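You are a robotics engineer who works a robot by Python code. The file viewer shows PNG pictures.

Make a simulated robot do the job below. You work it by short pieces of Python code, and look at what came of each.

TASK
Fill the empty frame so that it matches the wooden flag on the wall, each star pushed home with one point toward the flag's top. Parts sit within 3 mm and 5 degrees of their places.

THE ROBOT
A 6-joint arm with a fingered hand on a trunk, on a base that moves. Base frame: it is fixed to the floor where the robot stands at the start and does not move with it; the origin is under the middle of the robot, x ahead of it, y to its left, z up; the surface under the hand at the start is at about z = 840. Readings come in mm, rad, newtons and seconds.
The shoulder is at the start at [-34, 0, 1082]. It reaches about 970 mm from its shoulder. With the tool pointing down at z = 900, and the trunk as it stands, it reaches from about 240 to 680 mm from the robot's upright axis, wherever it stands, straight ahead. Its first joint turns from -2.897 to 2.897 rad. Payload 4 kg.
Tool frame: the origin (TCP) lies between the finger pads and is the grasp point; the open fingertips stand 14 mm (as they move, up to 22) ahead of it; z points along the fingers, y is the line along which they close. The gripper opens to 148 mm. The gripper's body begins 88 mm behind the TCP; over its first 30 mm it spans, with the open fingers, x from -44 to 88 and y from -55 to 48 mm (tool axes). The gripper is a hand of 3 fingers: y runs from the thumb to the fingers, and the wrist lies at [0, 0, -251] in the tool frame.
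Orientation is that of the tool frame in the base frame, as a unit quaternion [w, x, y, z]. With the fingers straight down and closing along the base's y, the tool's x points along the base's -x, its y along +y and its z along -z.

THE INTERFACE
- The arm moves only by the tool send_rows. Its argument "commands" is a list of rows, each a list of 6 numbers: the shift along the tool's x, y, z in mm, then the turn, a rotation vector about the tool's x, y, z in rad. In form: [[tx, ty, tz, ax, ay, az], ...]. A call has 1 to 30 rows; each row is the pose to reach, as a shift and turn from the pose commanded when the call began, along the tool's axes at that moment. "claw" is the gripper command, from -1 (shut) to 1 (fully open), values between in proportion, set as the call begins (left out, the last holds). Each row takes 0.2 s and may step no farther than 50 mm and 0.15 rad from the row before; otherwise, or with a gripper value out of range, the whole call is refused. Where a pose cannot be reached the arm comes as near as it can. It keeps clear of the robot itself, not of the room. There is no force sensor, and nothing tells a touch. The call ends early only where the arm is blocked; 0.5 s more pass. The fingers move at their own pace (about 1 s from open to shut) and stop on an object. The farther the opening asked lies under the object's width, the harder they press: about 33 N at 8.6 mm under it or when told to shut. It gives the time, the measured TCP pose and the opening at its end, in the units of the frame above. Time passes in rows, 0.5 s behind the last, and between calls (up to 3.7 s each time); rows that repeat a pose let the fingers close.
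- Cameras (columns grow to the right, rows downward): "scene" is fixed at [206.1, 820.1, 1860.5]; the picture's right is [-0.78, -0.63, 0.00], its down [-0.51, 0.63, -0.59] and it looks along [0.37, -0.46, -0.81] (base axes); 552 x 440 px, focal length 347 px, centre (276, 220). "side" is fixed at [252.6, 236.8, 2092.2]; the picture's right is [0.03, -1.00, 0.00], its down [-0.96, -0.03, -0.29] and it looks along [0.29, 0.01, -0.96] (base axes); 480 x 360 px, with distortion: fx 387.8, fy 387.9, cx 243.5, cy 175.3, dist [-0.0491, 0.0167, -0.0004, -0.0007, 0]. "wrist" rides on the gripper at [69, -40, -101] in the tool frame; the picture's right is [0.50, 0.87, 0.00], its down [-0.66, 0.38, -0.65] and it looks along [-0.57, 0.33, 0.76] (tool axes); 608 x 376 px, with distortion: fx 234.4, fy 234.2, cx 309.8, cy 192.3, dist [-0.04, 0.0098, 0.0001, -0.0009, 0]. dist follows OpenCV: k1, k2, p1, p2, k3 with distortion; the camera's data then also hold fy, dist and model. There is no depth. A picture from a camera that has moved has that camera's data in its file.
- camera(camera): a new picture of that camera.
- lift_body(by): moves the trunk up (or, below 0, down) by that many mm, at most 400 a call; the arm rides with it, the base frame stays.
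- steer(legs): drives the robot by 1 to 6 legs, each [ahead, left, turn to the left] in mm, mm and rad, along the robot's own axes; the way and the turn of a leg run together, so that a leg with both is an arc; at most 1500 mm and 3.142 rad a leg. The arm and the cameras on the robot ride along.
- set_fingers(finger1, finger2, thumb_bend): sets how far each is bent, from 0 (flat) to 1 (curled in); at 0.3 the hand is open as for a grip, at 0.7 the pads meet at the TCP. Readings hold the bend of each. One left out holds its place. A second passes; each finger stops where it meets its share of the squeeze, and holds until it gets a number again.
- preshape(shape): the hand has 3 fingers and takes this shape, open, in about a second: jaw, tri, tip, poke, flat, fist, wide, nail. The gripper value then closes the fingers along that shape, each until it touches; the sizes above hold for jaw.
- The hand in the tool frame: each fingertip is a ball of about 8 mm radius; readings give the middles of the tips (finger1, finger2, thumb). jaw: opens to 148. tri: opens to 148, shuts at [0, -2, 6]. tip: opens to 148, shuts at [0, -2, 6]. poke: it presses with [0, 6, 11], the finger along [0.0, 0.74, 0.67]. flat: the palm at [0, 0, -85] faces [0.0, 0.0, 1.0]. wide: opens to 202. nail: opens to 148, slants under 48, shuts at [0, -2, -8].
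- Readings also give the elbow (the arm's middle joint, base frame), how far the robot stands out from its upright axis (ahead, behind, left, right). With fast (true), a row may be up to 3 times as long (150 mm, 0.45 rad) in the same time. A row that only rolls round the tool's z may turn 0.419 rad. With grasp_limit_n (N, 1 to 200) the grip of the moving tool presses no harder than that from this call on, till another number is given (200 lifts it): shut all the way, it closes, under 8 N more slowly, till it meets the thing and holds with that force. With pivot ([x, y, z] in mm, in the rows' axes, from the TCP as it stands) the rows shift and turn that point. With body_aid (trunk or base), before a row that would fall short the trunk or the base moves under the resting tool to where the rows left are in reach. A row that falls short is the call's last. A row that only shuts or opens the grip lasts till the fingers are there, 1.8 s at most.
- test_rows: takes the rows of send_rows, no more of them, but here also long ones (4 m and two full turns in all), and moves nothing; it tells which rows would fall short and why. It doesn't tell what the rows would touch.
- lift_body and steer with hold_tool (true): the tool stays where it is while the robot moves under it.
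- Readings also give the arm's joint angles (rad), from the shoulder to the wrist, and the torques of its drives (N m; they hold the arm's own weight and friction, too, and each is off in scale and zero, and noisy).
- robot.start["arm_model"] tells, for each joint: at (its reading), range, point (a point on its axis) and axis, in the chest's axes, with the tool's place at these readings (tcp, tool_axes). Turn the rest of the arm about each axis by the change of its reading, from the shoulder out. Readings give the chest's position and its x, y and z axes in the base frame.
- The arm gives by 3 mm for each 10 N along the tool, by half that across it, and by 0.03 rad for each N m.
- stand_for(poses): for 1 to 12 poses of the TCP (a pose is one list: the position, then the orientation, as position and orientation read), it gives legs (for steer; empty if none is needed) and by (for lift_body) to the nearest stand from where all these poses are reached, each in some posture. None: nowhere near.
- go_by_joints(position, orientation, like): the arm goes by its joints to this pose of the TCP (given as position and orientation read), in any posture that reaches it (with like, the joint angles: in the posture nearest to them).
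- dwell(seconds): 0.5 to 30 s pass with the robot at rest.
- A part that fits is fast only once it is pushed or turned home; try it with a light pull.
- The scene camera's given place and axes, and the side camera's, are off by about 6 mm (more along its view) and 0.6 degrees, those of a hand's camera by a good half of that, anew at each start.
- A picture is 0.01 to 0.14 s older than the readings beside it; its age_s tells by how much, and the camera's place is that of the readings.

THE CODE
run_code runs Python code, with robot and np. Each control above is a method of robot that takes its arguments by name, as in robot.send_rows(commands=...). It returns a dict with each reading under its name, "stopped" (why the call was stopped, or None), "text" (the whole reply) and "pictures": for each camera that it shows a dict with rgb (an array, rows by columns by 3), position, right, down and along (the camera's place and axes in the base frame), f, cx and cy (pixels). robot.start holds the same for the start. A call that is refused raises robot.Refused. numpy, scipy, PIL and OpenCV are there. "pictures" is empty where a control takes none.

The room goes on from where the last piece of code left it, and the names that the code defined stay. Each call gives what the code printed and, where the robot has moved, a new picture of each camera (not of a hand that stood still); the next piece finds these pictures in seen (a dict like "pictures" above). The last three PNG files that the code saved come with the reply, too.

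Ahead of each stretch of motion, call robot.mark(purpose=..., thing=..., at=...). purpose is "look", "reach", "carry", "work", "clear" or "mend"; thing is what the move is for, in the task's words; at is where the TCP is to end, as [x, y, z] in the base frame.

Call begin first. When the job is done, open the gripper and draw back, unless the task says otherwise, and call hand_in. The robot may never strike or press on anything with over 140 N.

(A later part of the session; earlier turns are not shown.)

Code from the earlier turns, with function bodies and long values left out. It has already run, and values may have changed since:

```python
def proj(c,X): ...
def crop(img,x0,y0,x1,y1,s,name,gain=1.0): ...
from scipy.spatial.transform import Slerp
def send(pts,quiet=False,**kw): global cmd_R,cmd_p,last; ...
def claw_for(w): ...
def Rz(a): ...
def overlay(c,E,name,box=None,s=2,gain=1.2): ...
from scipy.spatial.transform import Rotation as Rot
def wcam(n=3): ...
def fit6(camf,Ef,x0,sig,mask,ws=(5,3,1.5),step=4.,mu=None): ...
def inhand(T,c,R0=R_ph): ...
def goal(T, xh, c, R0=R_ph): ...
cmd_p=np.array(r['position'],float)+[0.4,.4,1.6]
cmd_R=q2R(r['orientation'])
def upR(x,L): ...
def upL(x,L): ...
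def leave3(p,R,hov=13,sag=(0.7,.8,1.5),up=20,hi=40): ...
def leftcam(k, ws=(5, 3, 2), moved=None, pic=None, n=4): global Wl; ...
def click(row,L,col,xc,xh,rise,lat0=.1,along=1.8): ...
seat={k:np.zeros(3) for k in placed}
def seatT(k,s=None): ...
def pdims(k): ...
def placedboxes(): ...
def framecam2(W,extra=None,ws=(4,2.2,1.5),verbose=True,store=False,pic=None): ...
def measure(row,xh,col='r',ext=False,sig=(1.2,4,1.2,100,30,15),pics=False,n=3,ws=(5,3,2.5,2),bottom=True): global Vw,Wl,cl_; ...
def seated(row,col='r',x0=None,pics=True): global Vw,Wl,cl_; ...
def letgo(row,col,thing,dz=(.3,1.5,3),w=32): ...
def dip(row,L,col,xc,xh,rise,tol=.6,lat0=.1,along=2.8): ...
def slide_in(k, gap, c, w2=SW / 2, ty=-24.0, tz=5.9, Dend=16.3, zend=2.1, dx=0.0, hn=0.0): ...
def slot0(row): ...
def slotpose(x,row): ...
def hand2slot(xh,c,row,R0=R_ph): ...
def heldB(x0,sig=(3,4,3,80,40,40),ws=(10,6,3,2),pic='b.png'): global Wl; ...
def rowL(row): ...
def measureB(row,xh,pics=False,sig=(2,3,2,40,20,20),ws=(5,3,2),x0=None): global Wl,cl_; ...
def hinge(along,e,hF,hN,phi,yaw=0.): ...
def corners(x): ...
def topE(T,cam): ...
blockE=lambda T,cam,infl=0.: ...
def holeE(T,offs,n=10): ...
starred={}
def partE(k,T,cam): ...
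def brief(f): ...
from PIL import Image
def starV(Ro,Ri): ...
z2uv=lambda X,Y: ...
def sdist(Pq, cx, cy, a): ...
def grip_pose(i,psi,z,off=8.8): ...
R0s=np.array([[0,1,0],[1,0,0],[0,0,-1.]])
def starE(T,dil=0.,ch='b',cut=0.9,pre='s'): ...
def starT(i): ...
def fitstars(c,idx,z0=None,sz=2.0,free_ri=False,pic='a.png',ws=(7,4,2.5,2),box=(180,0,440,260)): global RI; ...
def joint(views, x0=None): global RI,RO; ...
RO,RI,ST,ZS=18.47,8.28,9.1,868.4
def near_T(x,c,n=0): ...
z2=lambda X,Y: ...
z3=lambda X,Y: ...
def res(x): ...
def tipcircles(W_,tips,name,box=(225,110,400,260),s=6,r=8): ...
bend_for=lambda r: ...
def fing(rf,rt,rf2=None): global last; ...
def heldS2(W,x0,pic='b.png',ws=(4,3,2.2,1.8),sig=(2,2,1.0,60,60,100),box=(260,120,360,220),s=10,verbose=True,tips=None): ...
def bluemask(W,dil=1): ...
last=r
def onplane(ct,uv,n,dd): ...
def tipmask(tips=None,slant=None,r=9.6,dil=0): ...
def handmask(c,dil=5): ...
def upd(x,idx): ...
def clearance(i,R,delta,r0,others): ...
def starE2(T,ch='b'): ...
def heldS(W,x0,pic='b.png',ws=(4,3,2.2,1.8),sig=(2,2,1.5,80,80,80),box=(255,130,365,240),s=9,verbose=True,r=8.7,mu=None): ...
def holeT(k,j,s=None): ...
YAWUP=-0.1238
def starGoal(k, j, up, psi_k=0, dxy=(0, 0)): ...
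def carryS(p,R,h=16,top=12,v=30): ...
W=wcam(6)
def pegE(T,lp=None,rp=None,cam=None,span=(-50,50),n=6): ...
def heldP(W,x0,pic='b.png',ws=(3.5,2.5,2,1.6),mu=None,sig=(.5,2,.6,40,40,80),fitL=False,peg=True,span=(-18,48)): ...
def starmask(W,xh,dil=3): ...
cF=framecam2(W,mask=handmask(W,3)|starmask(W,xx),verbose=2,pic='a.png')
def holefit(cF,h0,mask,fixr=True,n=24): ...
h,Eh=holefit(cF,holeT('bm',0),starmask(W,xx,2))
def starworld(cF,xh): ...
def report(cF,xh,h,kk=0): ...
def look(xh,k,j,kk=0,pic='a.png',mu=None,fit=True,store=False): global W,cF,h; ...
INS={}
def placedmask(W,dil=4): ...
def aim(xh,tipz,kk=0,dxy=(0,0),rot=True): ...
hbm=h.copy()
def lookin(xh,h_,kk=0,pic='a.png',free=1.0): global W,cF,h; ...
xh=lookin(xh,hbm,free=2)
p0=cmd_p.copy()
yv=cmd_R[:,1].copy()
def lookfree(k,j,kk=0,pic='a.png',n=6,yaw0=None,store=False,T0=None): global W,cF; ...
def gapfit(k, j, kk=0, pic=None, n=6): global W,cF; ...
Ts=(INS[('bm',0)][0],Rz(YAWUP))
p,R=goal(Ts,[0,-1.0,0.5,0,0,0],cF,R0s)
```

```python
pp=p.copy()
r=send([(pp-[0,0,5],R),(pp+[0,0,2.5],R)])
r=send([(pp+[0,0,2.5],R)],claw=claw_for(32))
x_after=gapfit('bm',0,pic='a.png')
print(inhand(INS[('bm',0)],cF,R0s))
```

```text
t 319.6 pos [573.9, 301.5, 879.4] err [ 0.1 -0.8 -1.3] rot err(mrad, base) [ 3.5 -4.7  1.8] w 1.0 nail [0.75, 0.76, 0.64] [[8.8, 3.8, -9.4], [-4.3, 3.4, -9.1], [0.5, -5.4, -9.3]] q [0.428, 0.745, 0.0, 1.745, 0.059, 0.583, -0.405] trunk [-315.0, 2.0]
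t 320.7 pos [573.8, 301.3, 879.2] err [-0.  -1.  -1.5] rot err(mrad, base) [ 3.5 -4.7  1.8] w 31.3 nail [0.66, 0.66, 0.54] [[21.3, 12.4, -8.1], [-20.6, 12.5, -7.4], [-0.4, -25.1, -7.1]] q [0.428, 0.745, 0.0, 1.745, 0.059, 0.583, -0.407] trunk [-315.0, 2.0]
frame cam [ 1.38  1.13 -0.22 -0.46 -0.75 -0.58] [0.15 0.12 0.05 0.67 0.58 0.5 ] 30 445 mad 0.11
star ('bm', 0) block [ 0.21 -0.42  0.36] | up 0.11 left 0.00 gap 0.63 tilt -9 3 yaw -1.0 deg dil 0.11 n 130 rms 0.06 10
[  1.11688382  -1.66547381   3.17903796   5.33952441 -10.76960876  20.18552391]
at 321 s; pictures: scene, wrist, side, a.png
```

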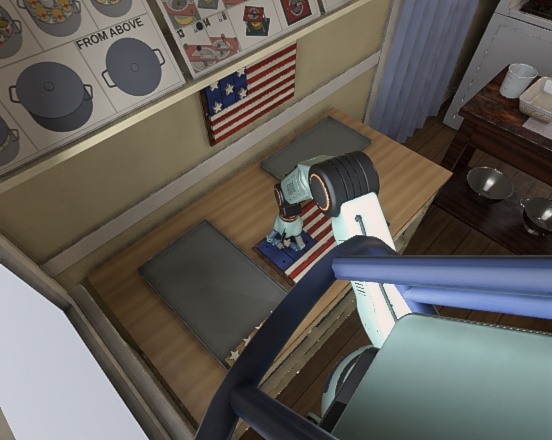

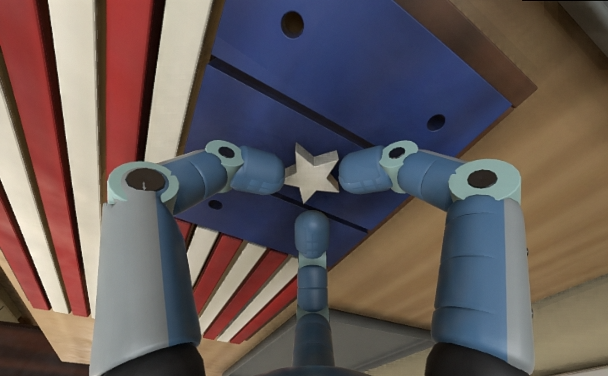

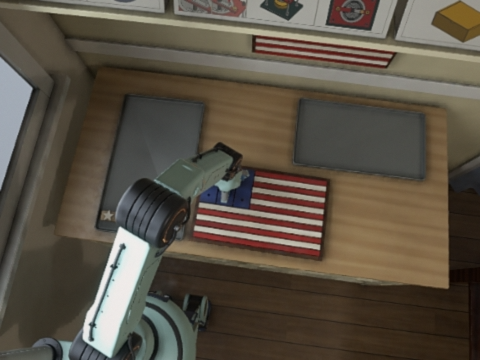

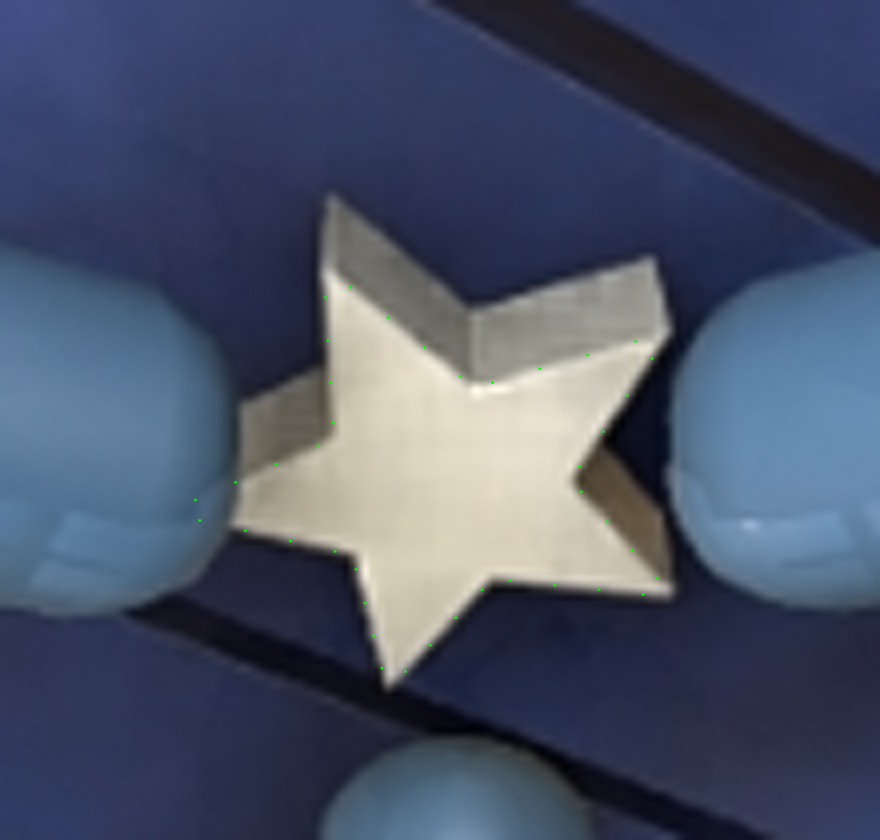

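```python
Ts=INS[('bm',0)]
p,R=goal((Ts[0],Rz(YAWUP-np.radians(1.0))),[0,-4.8,-8.6,0,0,0],cF,R0s); print(p-cmd_p)
robot.mark(purpose='work',thing='star',at=[float(v) for v in p])
r=send([(p+[0,0,6],R),(p+[0,0,1.5],R),(p,R)])
x_=gapfit('bm',0); xh=inhand(INS[('bm',0)],cF,R0s); print(xh); cF0=cF; W0p=W
r=send([(cmd_p,cmd_R)],claw=-1,grasp_limit_n=6)
xh=lookin(xh,holeT('bm',0),pic=None); Wa=W; cFa=cF; xha=xh
pg=cmd_p.copy()
r=send([(pg+[0,0,2],cmd_R),(pg+[0,0,4],cmd_R)])
xh=lookin(xh,holeT('bm',0),free=2,pic=None); Wb=W; cFb=cF
im=np.hstack([np.asarray(Wa['rgb'])[0:260,170:470],np.asarray(Wb['rgb'])[0:260,170:470]])
Image.fromarray(np.clip(im*1.5,0,255).astype(np.uint8)).resize((1500,650),Image.LANCZOS).save('a.png')
```

```text
[  3.24096755   0.63906458 -11.78039906]
t 321.8 pos [576.1, 301.1, 867.2] err [-1.  -1.8 -1.7] rot err(mrad, base) [-3.1  2.3 -2.6] w 31.6 nail [0.66, 0.66, 0.54] [[21.3, 12.4, -8.1], [-20.6, 12.5, -7.4], [-0.4, -25.1, -7.1]] q [0.421, 0.775, 0.0, 1.73, 0.045, 0.574, -0.363] trunk [-315.0, 2.0]
frame cam [ 0.78 -0.19  0.47  0.14 -3.18 -2.19] [0.13 0.11 0.04 0.6  0.55 0.49] 32 436 mad 0.10
star ('bm', 0) block [ 0.11 -0.44  1.15] | up 0.08 left 0.00 gap 0.70 tilt -9 5 yaw -1.1 deg dil 0.09 n 143 rms 0.07 10
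[ 0.1629552  -4.23310316 -8.30768602  0.39345887 -5.11251577 -3.14387357]
t 322.7 pos [576.3, 301.1, 867.3] err [-0.8 -1.8 -1.6] rot err(mrad, base) [-3.3 -0.6 -2.6] w 22.6 nail [0.72, 0.69, 0.55] [[12.7, 6.3, -7.8], [-17.4, 10.3, -7.6], [-0.1, -23.0, -7.7]] q [0.421, 0.775, 0.0, 1.73, 0.044, 0.574, -0.363] trunk [-315.0, 2.0]
star in hand [  0.12  -5.1   -9.76 -43.82 -12.13 -59.78  -0.02   0.1   12.3 ] n 93 rms 0.06 s2:10/-0.01 s3:17/0.01 s6:16/-0.00 s7:10/-0.01 s9:16/0.01 b2:12/0.02 b3:12/-0.02
frame cam [ 0.75 -0.28  0.69  0.01 -3.08 -2.14] [0.13 0.1  0.04 0.6  0.54 0.49] 30 432 mad 0.09
peg tip - hole (up,left,z) [  0.32  -0.33 -10.22] | star bottom [-0.17 -0.13  2.07] | rot [-17. -40.  38.]
torques [1.45, -18.89, 0.59, -4.51, 0.03, 0.08, 0.15]
t 323.6 pos [575.5, 301.4, 872.0] err [-1.6 -1.5 -0.9] rot err(mrad, base) [-3.1  2.3 -2.6] w 19.8 nail [0.73, 0.72, 0.56] [[11.2, 7.9, -8.3], [-12.8, 8.2, -10.7], [-0.2, -20.5, -8.1]] q [0.421, 0.764, 0.0, 1.735, 0.044, 0.578, -0.361] trunk [-315.0, 2.0]
star in hand [  0.07  -5.41 -11.46 -57.5   23.43   3.67  -0.08  -0.03  12.3 ] n 75 rms 0.06 s2:10/0.02 s3:14/-0.01 s6:11/0.00 s7:12/0.01 s9:4/-0.02 b2:12/-0.02 b3:12/0.02
frame cam [ 0.55  1.05  0.85  0.64 -1.43  0.36] [0.14 0.11 0.04 0.61 0.56 0.5 ] 29 433 mad 0.09
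peg tip - hole (up,left,z) [-0.56  0.91 -4.63] | star bottom [-1.22  0.7   7.65] | rot [ 18. -54. -25.]
torques [1.09, -19.0, 0.72, -4.94, 0.06, -0.01, 0.21]
at 324 s; pictures: scene, wrist, side, a.png
```

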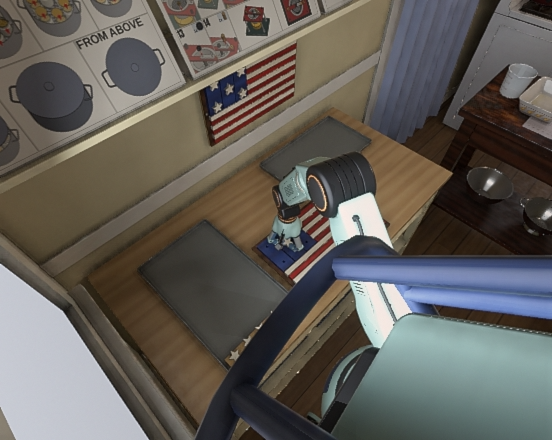

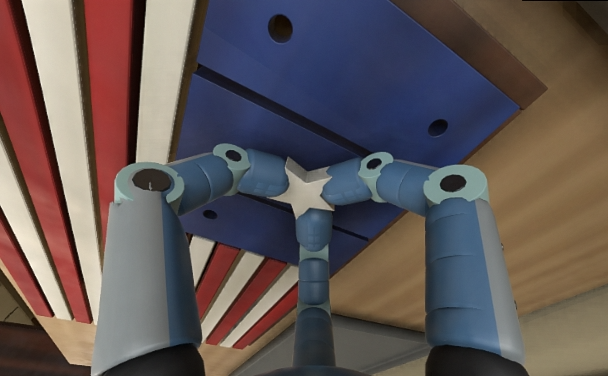

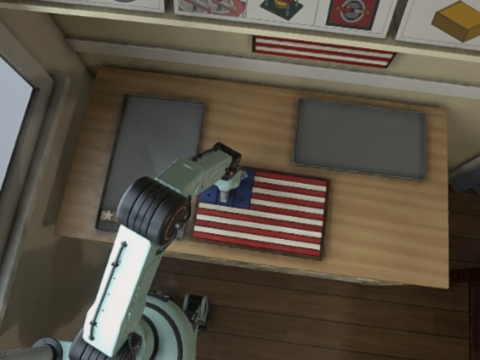

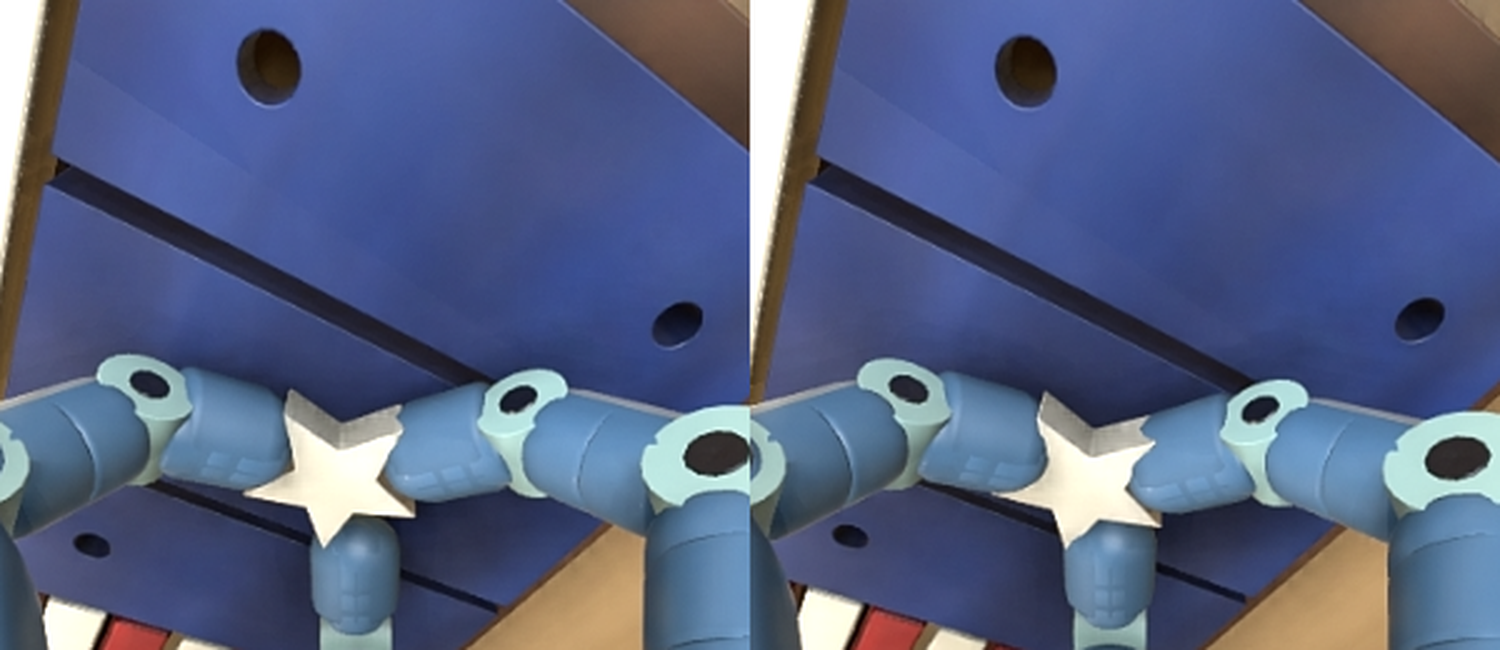

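```python
robot.mark(purpose='mend',thing='star',at=[float(v) for v in cmd_p+[0,0,12]])
INS.pop(('bm',0)); starred.pop(('bm',0))
pg=cmd_p.copy()
r=send([(pg+[0,0,5],cmd_R),(pg+[0,0,12],cmd_R)])
W=wcam(5); xx=heldP(W,xh,sig=(.25,1,1,30,30,30),span=(-45,2),pic='b.png'); xh=xx[:6]
xh=look(xh,'bm',0,store=True)
```

```text
t 324.5 pos [575.9, 300.9, 886.0] err [-1.2 -2.   1.1] rot err(mrad, base) [-3.3 -0.6 -2.6] w 18.8 nail [0.73, 0.72, 0.56] [[11.5, 6.8, -8.4], [-13.2, 9.3, -8.4], [-0.2, -20.5, -8.1]] q [0.419, 0.74, 0.0, 1.735, 0.042, 0.6, -0.36] trunk [-315.0, 2.0]
star in hand [ -0.45  -5.32 -10.59 -79.89  11.64  -3.41  -0.14   0.08  11.95] n 82 rms 0.12 s2:10/0.06 s3:13/-0.05 s6:10/0.02 s7:12/-0.02 s9:1/0.01 b2:12/-0.07 b3:12/0.07 p0:2/-0.37 p1:2/-0.26 p2:2/0.00 p3:2/0.07 p4:2/0.08 p5:2/0.14
star in hand [ -0.72  -5.19 -10.25 -79.31   7.43  -2.07  -0.14   0.13  12.16] n 81 rms 0.12 s2:10/0.08 s3:12/-0.05 s6:10/0.02 s7:12/-0.03 s9:1/0.03 b2:12/-0.08 b3:12/0.08 p0:2/-0.27 p1:2/-0.32 p2:2/-0.01 p3:2/0.08 p4:2/0.08 p5:2/0.13
frame cam [ 0.67  0.02  0.88 -1.33 -0.27 -1.06] [0.16 0.12 0.05 0.65 0.61 0.53] 35 444 mad 0.09
hole [-0.18 -0.19] r 4.26 n 9 rms 0.16
peg tip - hole (up,left,z) [0.24 0.75 6.08] | star bottom [-0.69  0.74 18.34] | rot [  2. -75. -19.]
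at 324 s; pictures: scene, wrist, side, b.png, a.png
```

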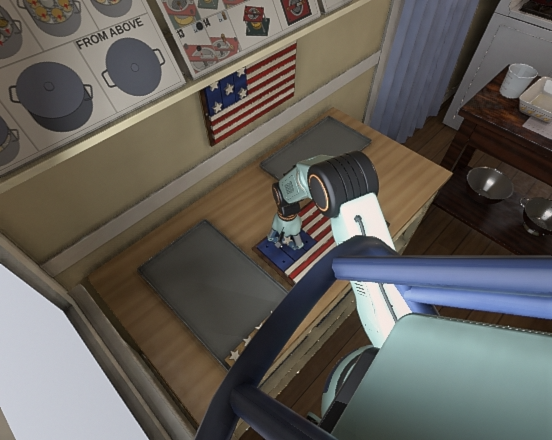

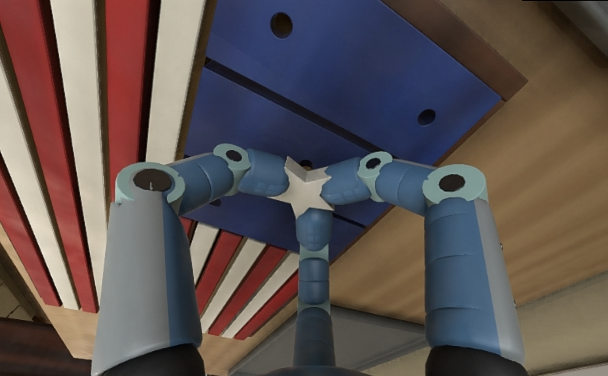

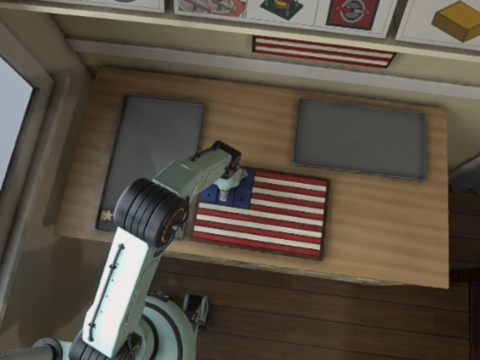

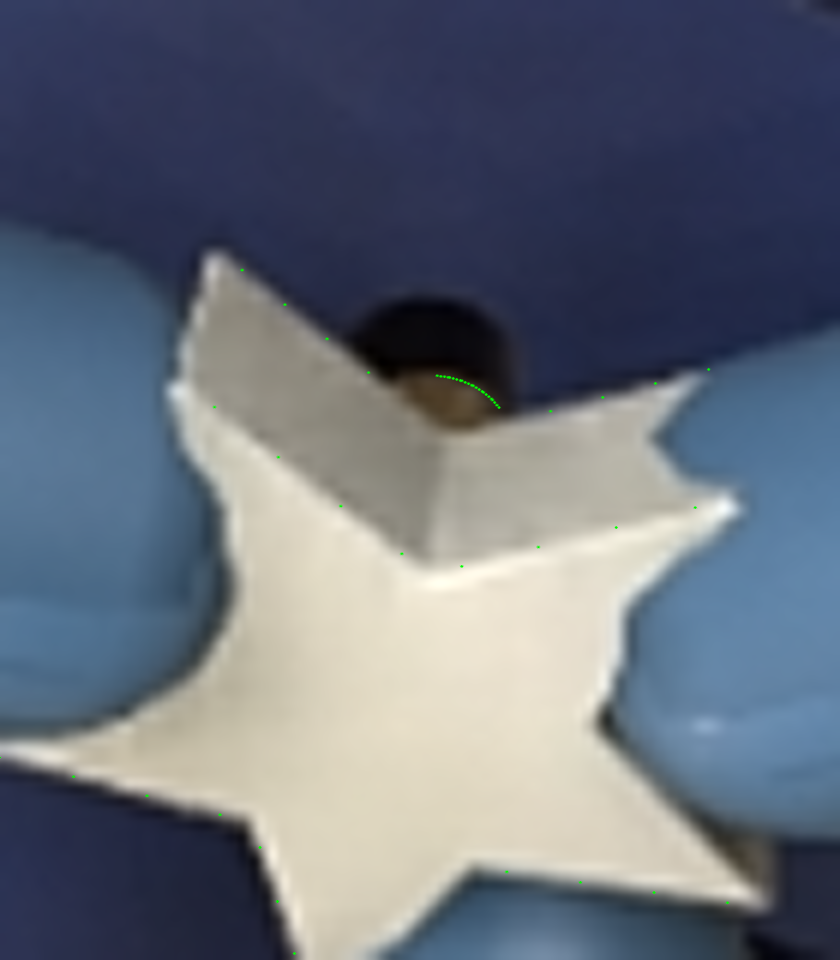

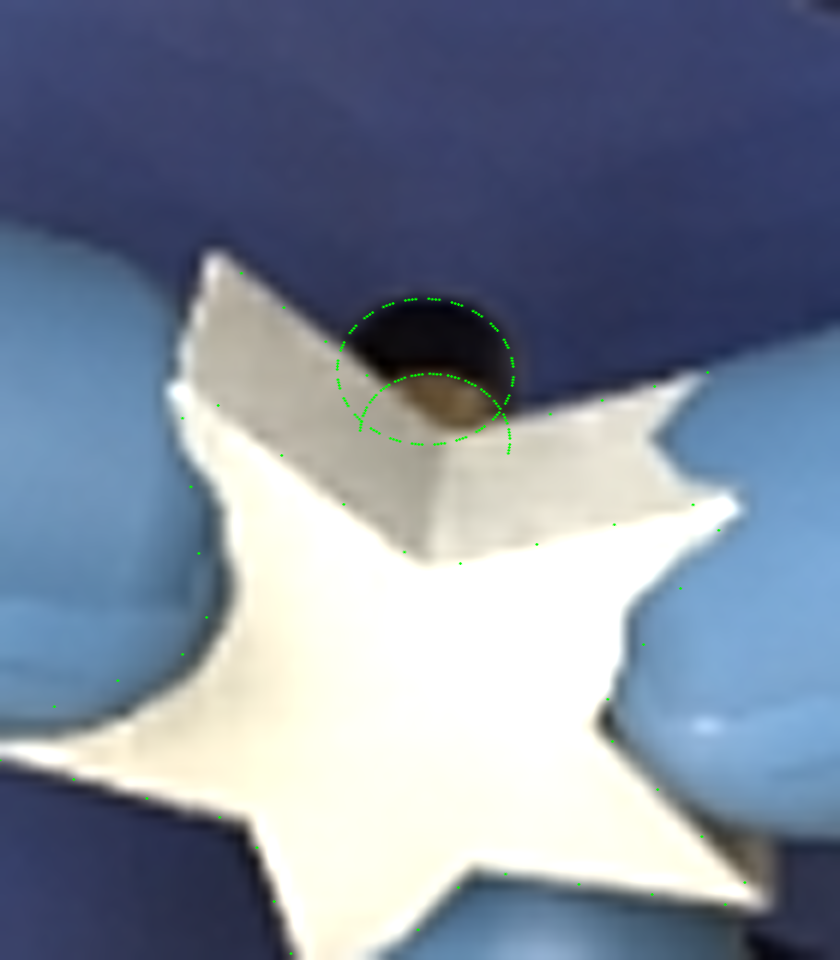

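```python
hbm=h.copy()
p,R=aim(xh,1.8); print(p-cmd_p)
r=send([((p+cmd_p)/2+[0,0,1],Slerp([0,1],Rot.from_matrix([cmd_R,R]))(.6).as_matrix()),(p,R)])
xh=look(xh,'bm',0)
```

```text
[ 0.48834436 -0.72318764 -4.57609008]
t 325.4 pos [577.2, 301.3, 879.7] err [-0.4 -0.9 -0.6] rot err(mrad, base) [ 4.3 -1.5 -3.4] w 18.7 nail [0.73, 0.72, 0.56] [[11.5, 6.8, -8.4], [-13.2, 9.3, -8.4], [-0.2, -20.5, -8.1]] q [0.41, 0.784, 0.0, 1.658, 0.005, 0.705, -0.34] trunk [-315.0, 2.0]
star in hand [ -0.92  -5.09 -10.08 -75.36  15.34  -1.99  -0.13   0.16  12.34] n 81 rms 0.08 s2:10/0.05 s3:12/-0.03 s6:10/0.01 s7:12/-0.01 s9:1/-0.02 b2:12/-0.05 b3:12/0.04 p0:2/-0.13 p1:2/-0.15 p2:2/0.04 p3:2/0.07 p4:2/0.05 p5:2/0.01
frame cam [ 0.15  0.42  0.05  1.58 -2.23 -0.89] [0.15 0.12 0.05 0.63 0.57 0.53] 42 454 mad 0.10
hole [ 0.05 -0.17] r 4.35 n 4 rms 0.03
peg tip - hole (up,left,z) [-0.18 -0.07  1.4 ] | star bottom [-0.15 -0.26 13.7 ] | rot [15.  2. -1.]
at 325 s; pictures: scene, wrist, side, a.png
```

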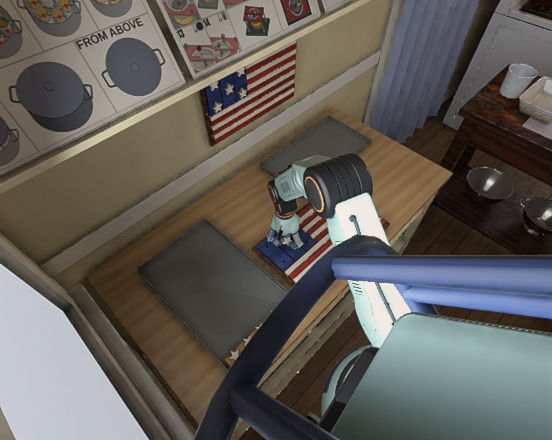

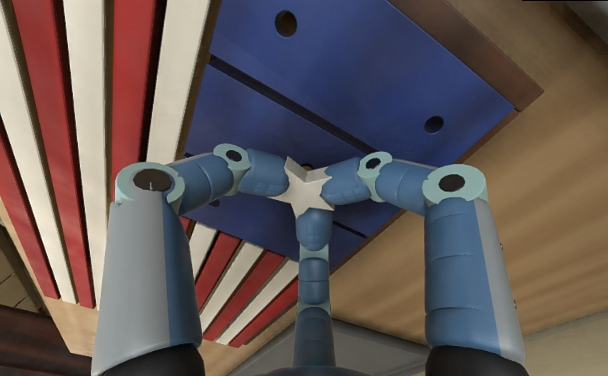

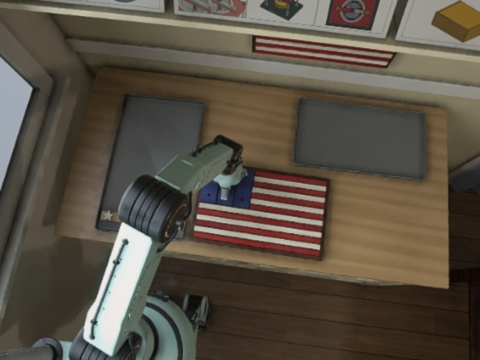

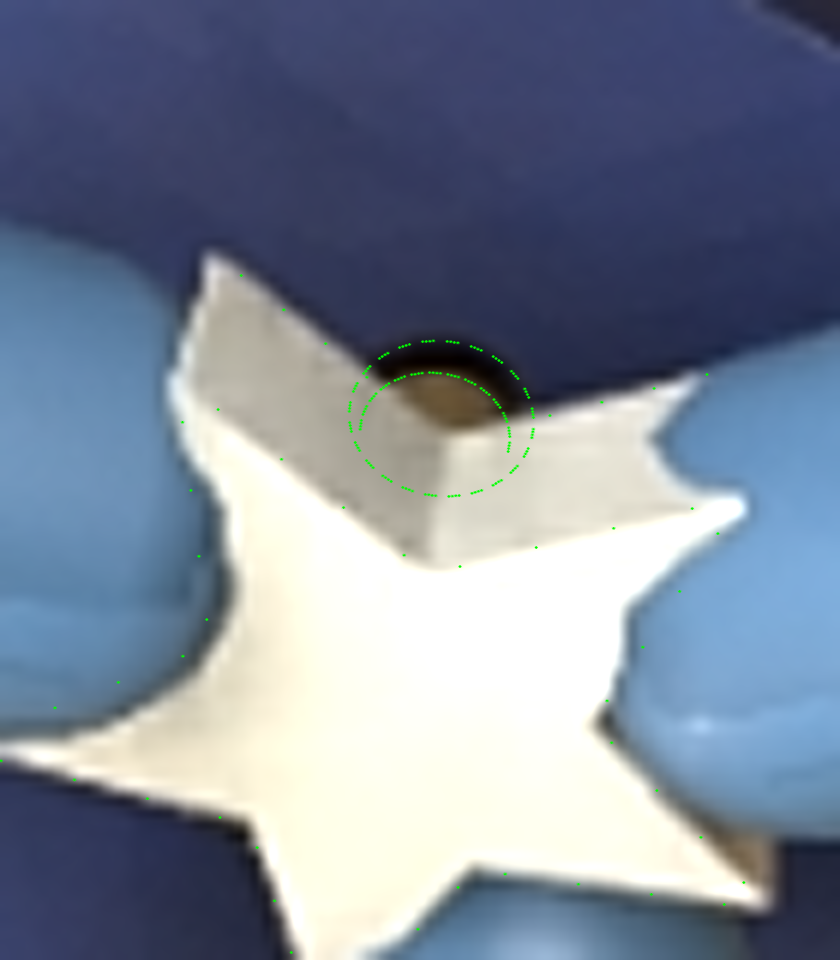

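```python
p0=cmd_p.copy(); hbm=h.copy()
robot.mark(purpose='mend',thing='star',at=[float(v) for v in p0-[0,0,10]])
r=send([(p0-[0,0,2.5],cmd_R),(p0-[0,0,6],cmd_R),(p0-[0,0,9.7],cmd_R)])
xh=lookin(xh,hbm,free=2)
```

```text
t 326.4 pos [577.4, 300.5, 870.7] err [-0.2 -1.7  0.1] rot err(mrad, base) [ 2.8 -2.8 -2. ] w 18.6 nail [0.73, 0.72, 0.56] [[11.5, 6.8, -8.4], [-12.8, 8.3, -8.9], [-0.2, -20.5, -8.1]] q [0.41, 0.803, 0.0, 1.656, 0.005, 0.688, -0.34] trunk [-315.0, 2.0]
star in hand [ -0.94  -5.09 -10.03 -67.31  50.2   -7.88   0.05   0.12  12.3 ] n 70 rms 0.05 s2:10/0.01 s3:12/-0.01 s6:10/0.01 s7:12/0.01 s9:2/-0.08 b2:12/-0.02 b3:12/0.02
frame cam [ 0.49  1.66  0.5   0.7  -1.65 -0.83] [0.14 0.11 0.04 0.6  0.54 0.51] 37 435 mad 0.09
peg tip - hole (up,left,z) [-0.13  0.4  -7.64] | star bottom [-0.03 -0.21  4.64] | rot [50.  9.  3.]
torques [1.22, -20.36, 0.5, -4.76, 0.0, -0.1, 0.2]
at 326 s; pictures: scene, wrist, side, a.png
```

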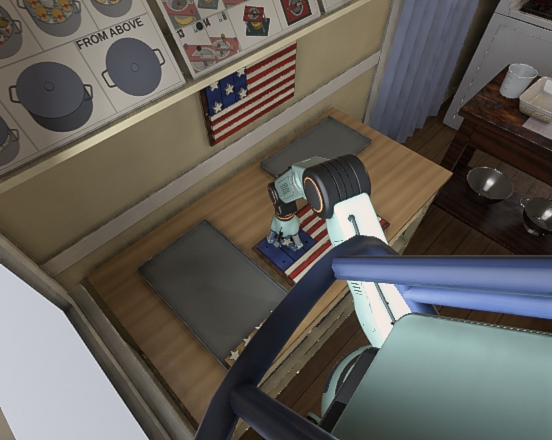

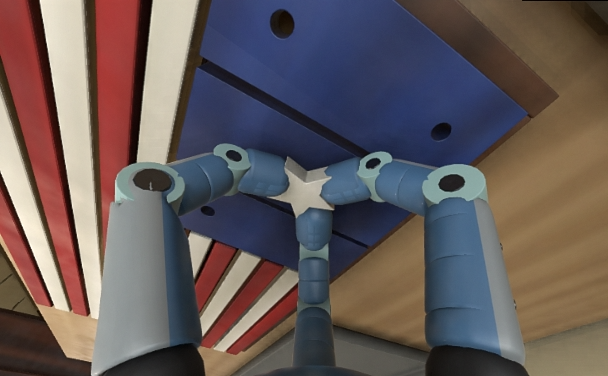

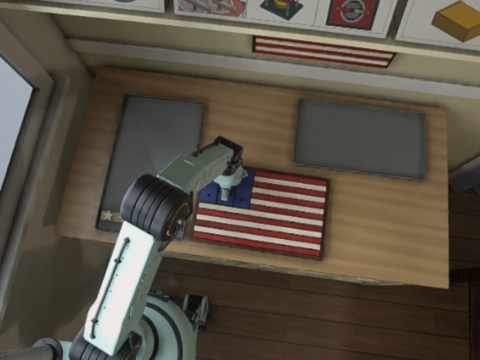

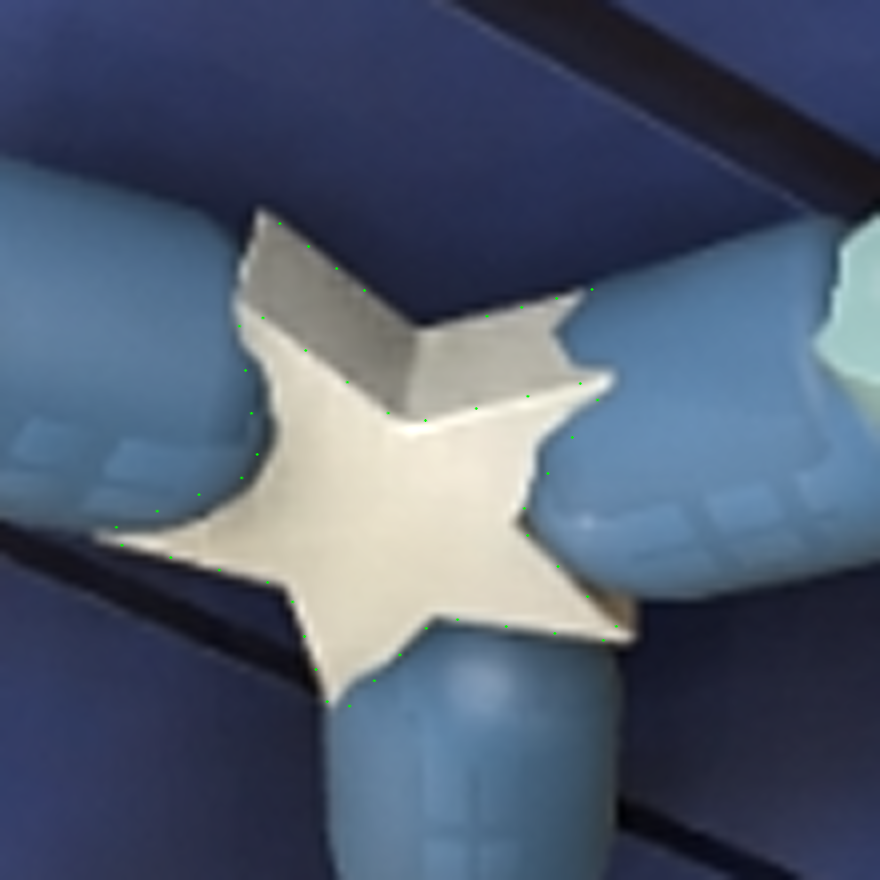

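```python
p0=cmd_p.copy(); R0_=cmd_R.copy()
Tg=(hbm+[0,0,ST],Rz(YAWUP))
p,R=goal(Tg,[0,-1.0,5.5,0,0,0],cF,R0s); print(p-p0)
sl=Slerp([0,1],Rot.from_matrix([R0_,R]))
r=send([(p0-[0,0,1.2],R0_)])
yv=R0_[:,1]
r=send([(p0-[0,0,1.0]-yv*.5,R0_),(p0+[0,0,4]-yv*1.0,sl(.3).as_matrix()),(p,R)],claw=claw_for(32))
x_before=gapfit('bm',0,pic='a.png'); print(inhand(INS[('bm',0)],cF,R0s))
```

```text
[-3.3675545   0.16028355 11.26213143]
t 326.8 pos [576.8, 302.0, 869.1] err [-0.8 -0.2 -0.3] rot err(mrad, base) [ 2.8 -2.8 -2. ] w 19.0 nail [0.73, 0.72, 0.56] [[11.5, 6.8, -8.4], [-12.8, 8.3, -8.9], [-0.2, -20.5, -8.1]] q [0.41, 0.805, 0.0, 1.656, 0.005, 0.686, -0.34] trunk [-315.0, 2.0]
t 328.9 pos [573.8, 301.9, 881.1] err [-0.4 -0.5 -0.8] rot err(mrad, base) [-1.1 -0.3  2.5] w 32.1 nail [0.66, 0.66, 0.55] [[21.0, 12.5, -9.3], [-20.6, 11.5, -8.0], [-0.3, -23.8, -8.5]] q [0.424, 0.744, 0.0, 1.747, 0.047, 0.585, -0.396] trunk [-315.0, 2.0]
frame cam [ 1.27  0.23  0.81  0.46 -1.24 -1.21] [0.15 0.12 0.05 0.67 0.58 0.5 ] 28 439 mad 0.10
star ('bm', 0) block [-0.53  0.21  0.1 ] | up -0.23 left -0.00 gap 0.70 tilt -10 0 yaw 1.9 deg dil 0.08 n 126 rms 0.07 10
[ -0.41700619  -1.14030245   4.00570779  -0.8160385   -5.99327364 -28.16076151]
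at 329 s; pictures: scene, wrist, side, a.png
```

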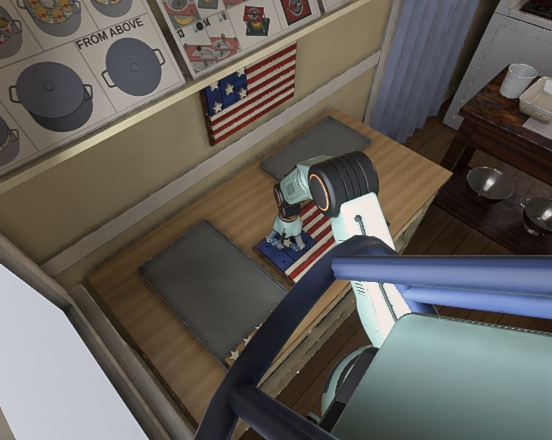

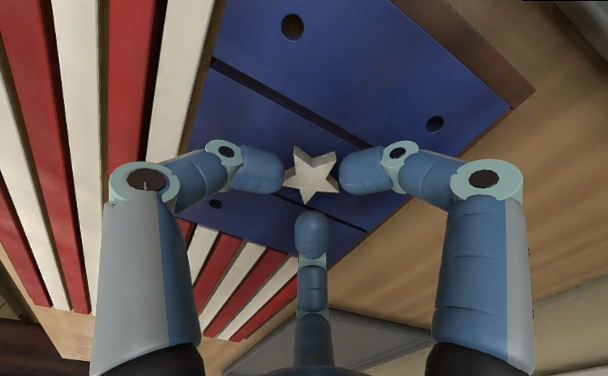

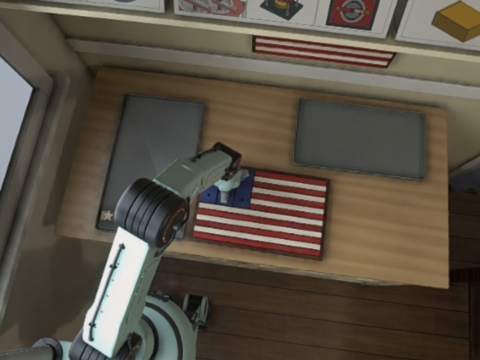

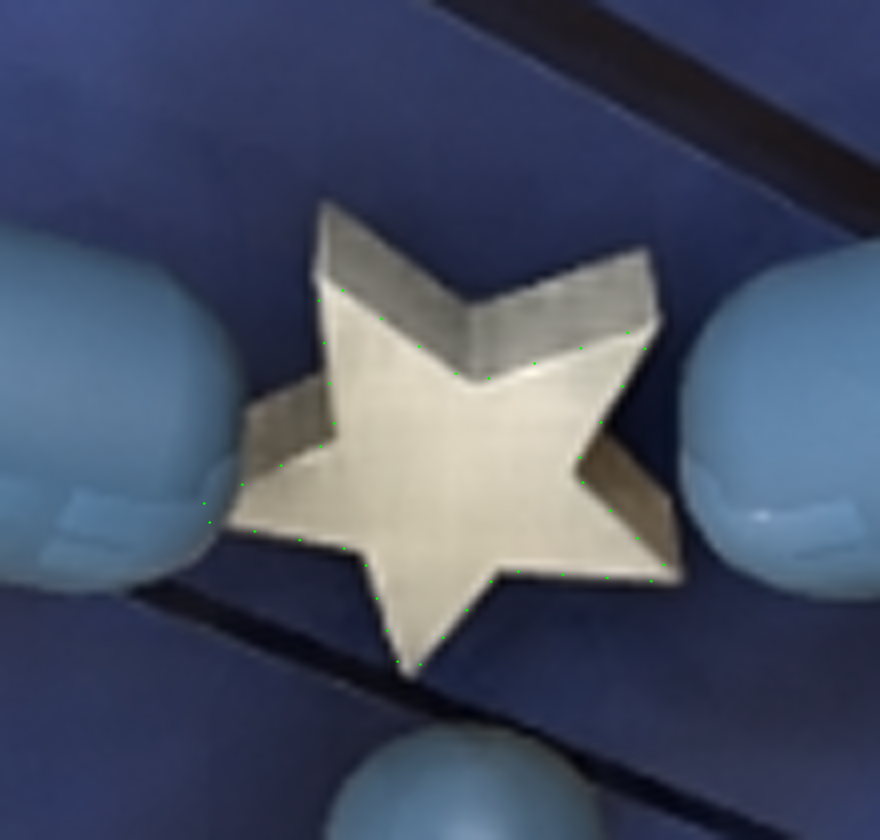

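```python
Ts=(INS[('bm',0)][0],Rz(YAWUP))
p,R=goal(Ts,[0,-1.0,0.0,0,0,0],cF,R0s); print(p-cmd_p); pp=p.copy()
robot.mark(purpose='work',thing='star',at=[float(v) for v in p])
r=send([(p+[0,0,3.5],R),(p+[0,0,3],R),(p-[0,0,1],R),(p-[0,0,6],R),(p-[0,0,11],R),(p-[0,0,16],R),(p-[0,0,20],R)],claw=-1,grasp_limit_n=12)
print(last['joint torques'],last['stopped'])
W=wcam(4); crop(W['rgb'],255,120,365,230,8,'a.png',1.4)
```

```text
[-0.19459865 -0.41848065 -4.00300097]
t 330.7 pos [572.5, 299.9, 872.3] err [-1.5 -2.1 14.4] rot err(mrad, base) [-2.7 -7.6 -1.9] w 13.3 nail [0.73, 0.76, 0.9] [[11.4, 8.1, -11.9], [-6.1, 4.8, -11.7], [-0.2, -8.2, -12.2]] q [0.428, 0.763, 0.0, 1.74, 0.058, 0.569, -0.4] trunk [-315.0, 2.0]
[-1.25, 0.87, 0.61, 3.17, 0.38, -0.81, 0.18] None
at 331 s; pictures: scene, wrist, side, a.png
```

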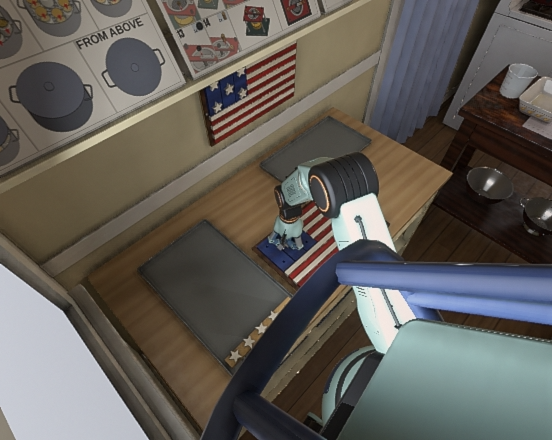

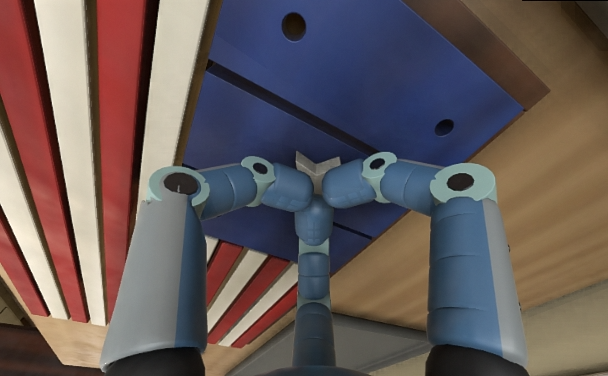

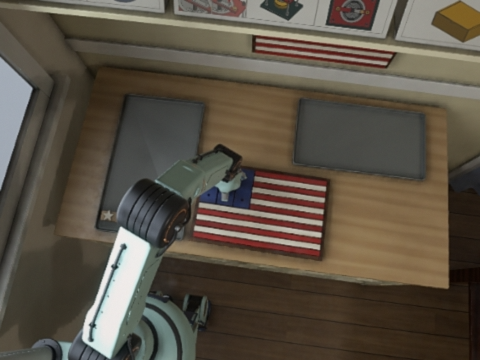

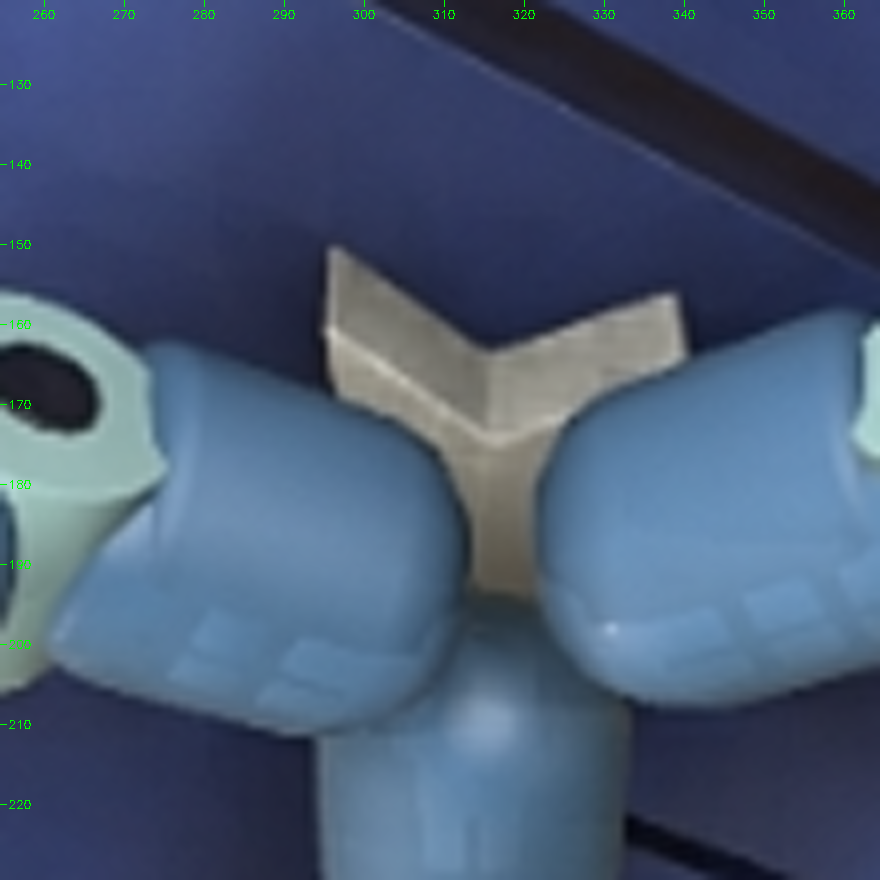

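```python
r=send([(pp-[0,0,10],R),(pp-[0,0,2],R),(pp+[0,0,3],R)])
r=send([(pp+[0,0,3],R)],claw=claw_for(32))
x_after=gapfit('bm',0,pic='a.png')
print(inhand(INS[('bm',0)],cF,R0s))
```

```text
t 331.8 pos [572.4, 301.0, 879.6] err [-1.6 -1.  -1.3] rot err(mrad, base) [-0.8 -0.7 -0.6] w 0.1 nail [0.73, 0.75, 0.64] [[8.6, 4.5, -8.2], [-4.2, 4.3, -7.2], [0.2, -7.5, -7.5]] q [0.428, 0.745, 0.0, 1.745, 0.054, 0.586, -0.394] trunk [-315.0, 2.0]
t 332.7 pos [572.5, 301.1, 880.0] err [-1.5 -0.9 -0.9] rot err(mrad, base) [-0.6  2.1 -0.6] w 30.9 nail [0.66, 0.66, 0.54] [[20.8, 12.6, -8.5], [-19.0, 11.6, -7.6], [0.0, -23.9, -7.9]] q [0.428, 0.745, 0.0, 1.744, 0.052, 0.588, -0.394] trunk [-315.0, 2.0]
frame cam [ 0.25 -0.36  1.09  2.2  -1.12 -1.17] [0.15 0.12 0.05 0.66 0.59 0.51] 29 447 mad 0.10
star ('bm', 0) block [-0.52  0.2  -0.16] | up -0.21 left -0.00 gap 0.47 tilt -8 -2 yaw 2.1 deg dil 0.11 n 128 rms 0.08 10
[  0.67058292  -0.71288764   4.03540926  -4.18528108  -7.513101   -39.96523734]
at 333 s; pictures: scene, wrist, side, a.png
```

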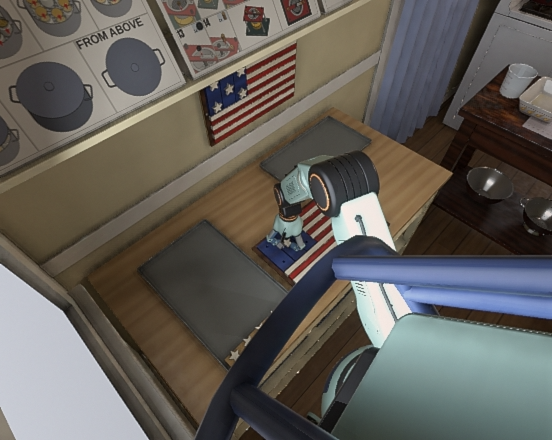

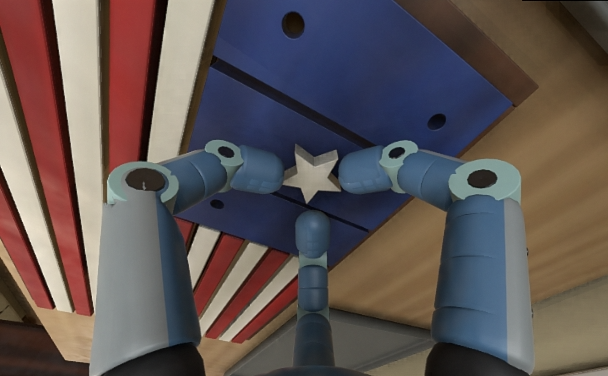

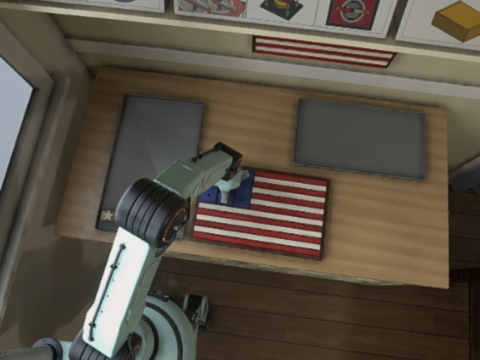

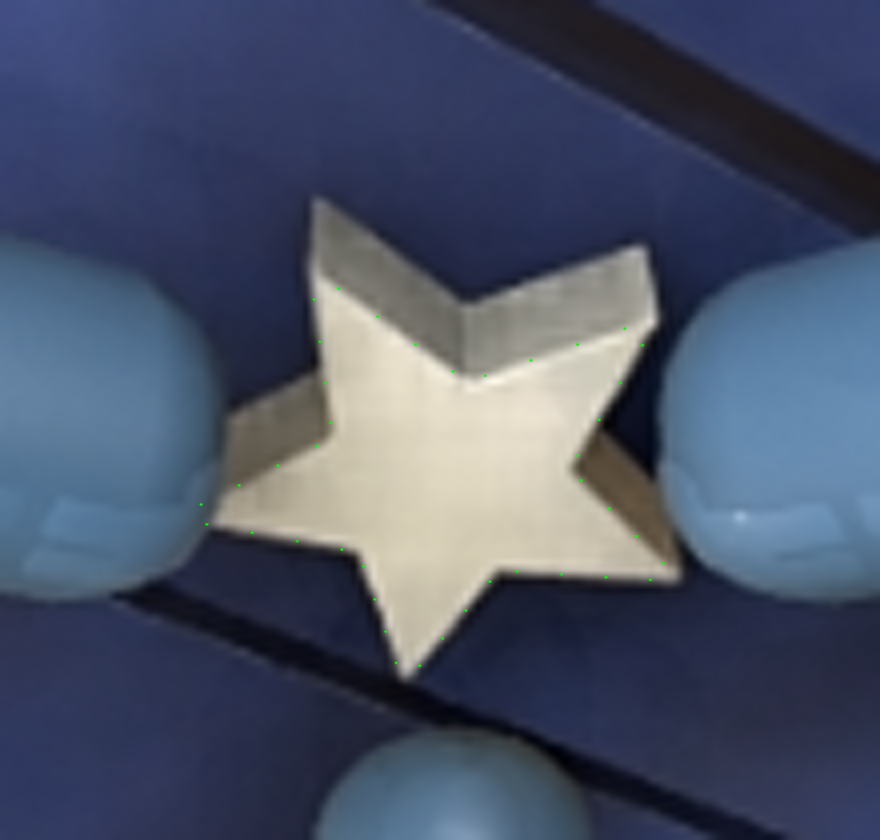

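```python
def blockfit(k,cF,mask):
    # full pose of one block against its seat
    p_,R_=seatT(k)
    Tf=lambda x:(p_+Rz(YAWUP)@x[:3],Rz(YAWUP)@Rot.from_rotvec(x[3:]/1000).as_matrix()@Rz(YAWUP).T@R_)
    return Tf
Ts=INS[('bm',0)]
p,R=goal((Ts[0],Rz(YAWUP+np.radians(x_after[5]*0.0573))),[0,-4.8,-8.3,0,0,0],cF,R0s); print(p-cmd_p)
robot.mark(purpose='work',thing='star',at=[float(v) for v in p])
r=send([(p+[0,0,6],R),(p+[0,0,1.5],R),(p,R)])
x_=gapfit('bm',0); xh=inhand(INS[('bm',0)],cF,R0s); print(xh); W0p=W
r=send([(cmd_p,cmd_R)],claw=-1,grasp_limit_n=3)
xh=lookin(xh,holeT('bm',0),pic=None); Wa=W; cFa=cF; xha=xh
def duo(Ws,name='a.png',box=(170,0,470,260),s=2.5):
    im=np.hstack([np.asarray(w['rgb'])[box[1]:box[3],box[0]:box[2]] for w in Ws])
    Image.fromarray(np.clip(im*1.5,0,255).astype(np.uint8)).resize((int(im.shape[1]*s),int(im.shape[0]*s)),Image.LANCZOS).save(name)
duo([W0p,Wa],box=(240,100,390,250),s=5)
```

```text
[  4.15128182   0.33830315 -12.33409498]
t 333.7 pos [577.3, 300.3, 868.1] err [-0.9 -2.  -0.4] rot err(mrad, base) [-2.3  0.  -3.7] w 30.9 nail [0.66, 0.66, 0.54] [[20.8, 12.6, -8.5], [-19.0, 11.6, -7.6], [0.0, -23.9, -7.9]] q [0.424, 0.777, 0.0, 1.724, 0.054, 0.576, -0.428] trunk [-315.0, 2.0]
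frame cam [ 0.47  0.51  0.89  0.01 -2.19 -1.22] [0.13 0.12 0.04 0.72 0.55 0.49] 22 402 mad 0.10
star ('bm', 0) block [-0.58  0.15  0.23] | up -0.16 left -0.00 gap 0.49 tilt -9 6 yaw 1.9 deg dil 0.10 n 133 rms 0.07 10
[ 0.64439614 -4.77932639 -8.14331622  2.54848779 -9.15727948 -2.37243622]
t 334.4 pos [577.3, 300.2, 868.1] err [-0.9 -2.1 -0.4] rot err(mrad, base) [-2.2  2.8 -3.7] w 22.9 nail [0.71, 0.69, 0.56] [[15.5, 8.6, -7.8], [-16.4, 10.2, -8.0], [0.7, -20.3, -8.7]] q [0.424, 0.777, 0.0, 1.724, 0.054, 0.576, -0.428] trunk [-315.0, 2.0]
star in hand [  0.63  -3.97  -8.82  10.39   8.12 -68.9    0.18   0.13  12.3 ] n 89 rms 0.05 s2:15/0.00 s3:14/-0.01 s6:11/-0.00 s7:9/0.01 s9:16/-0.00 b2:12/-0.01 b3:12/0.01
frame cam [ 0.28  0.41  0.92 -0.05 -2.35 -0.99] [0.13 0.12 0.04 0.69 0.55 0.48] 20 396 mad 0.09
peg tip - hole (up,left,z) [  0.14  -0.01 -11.11] | star bottom [ 0.32 -0.1   1.19] | rot [  8.  14. 100.]
torques [1.12, -18.55, 0.68, -4.86, 0.0, -0.01, 0.19]
at 334 s; pictures: scene, wrist, side, a.png
```

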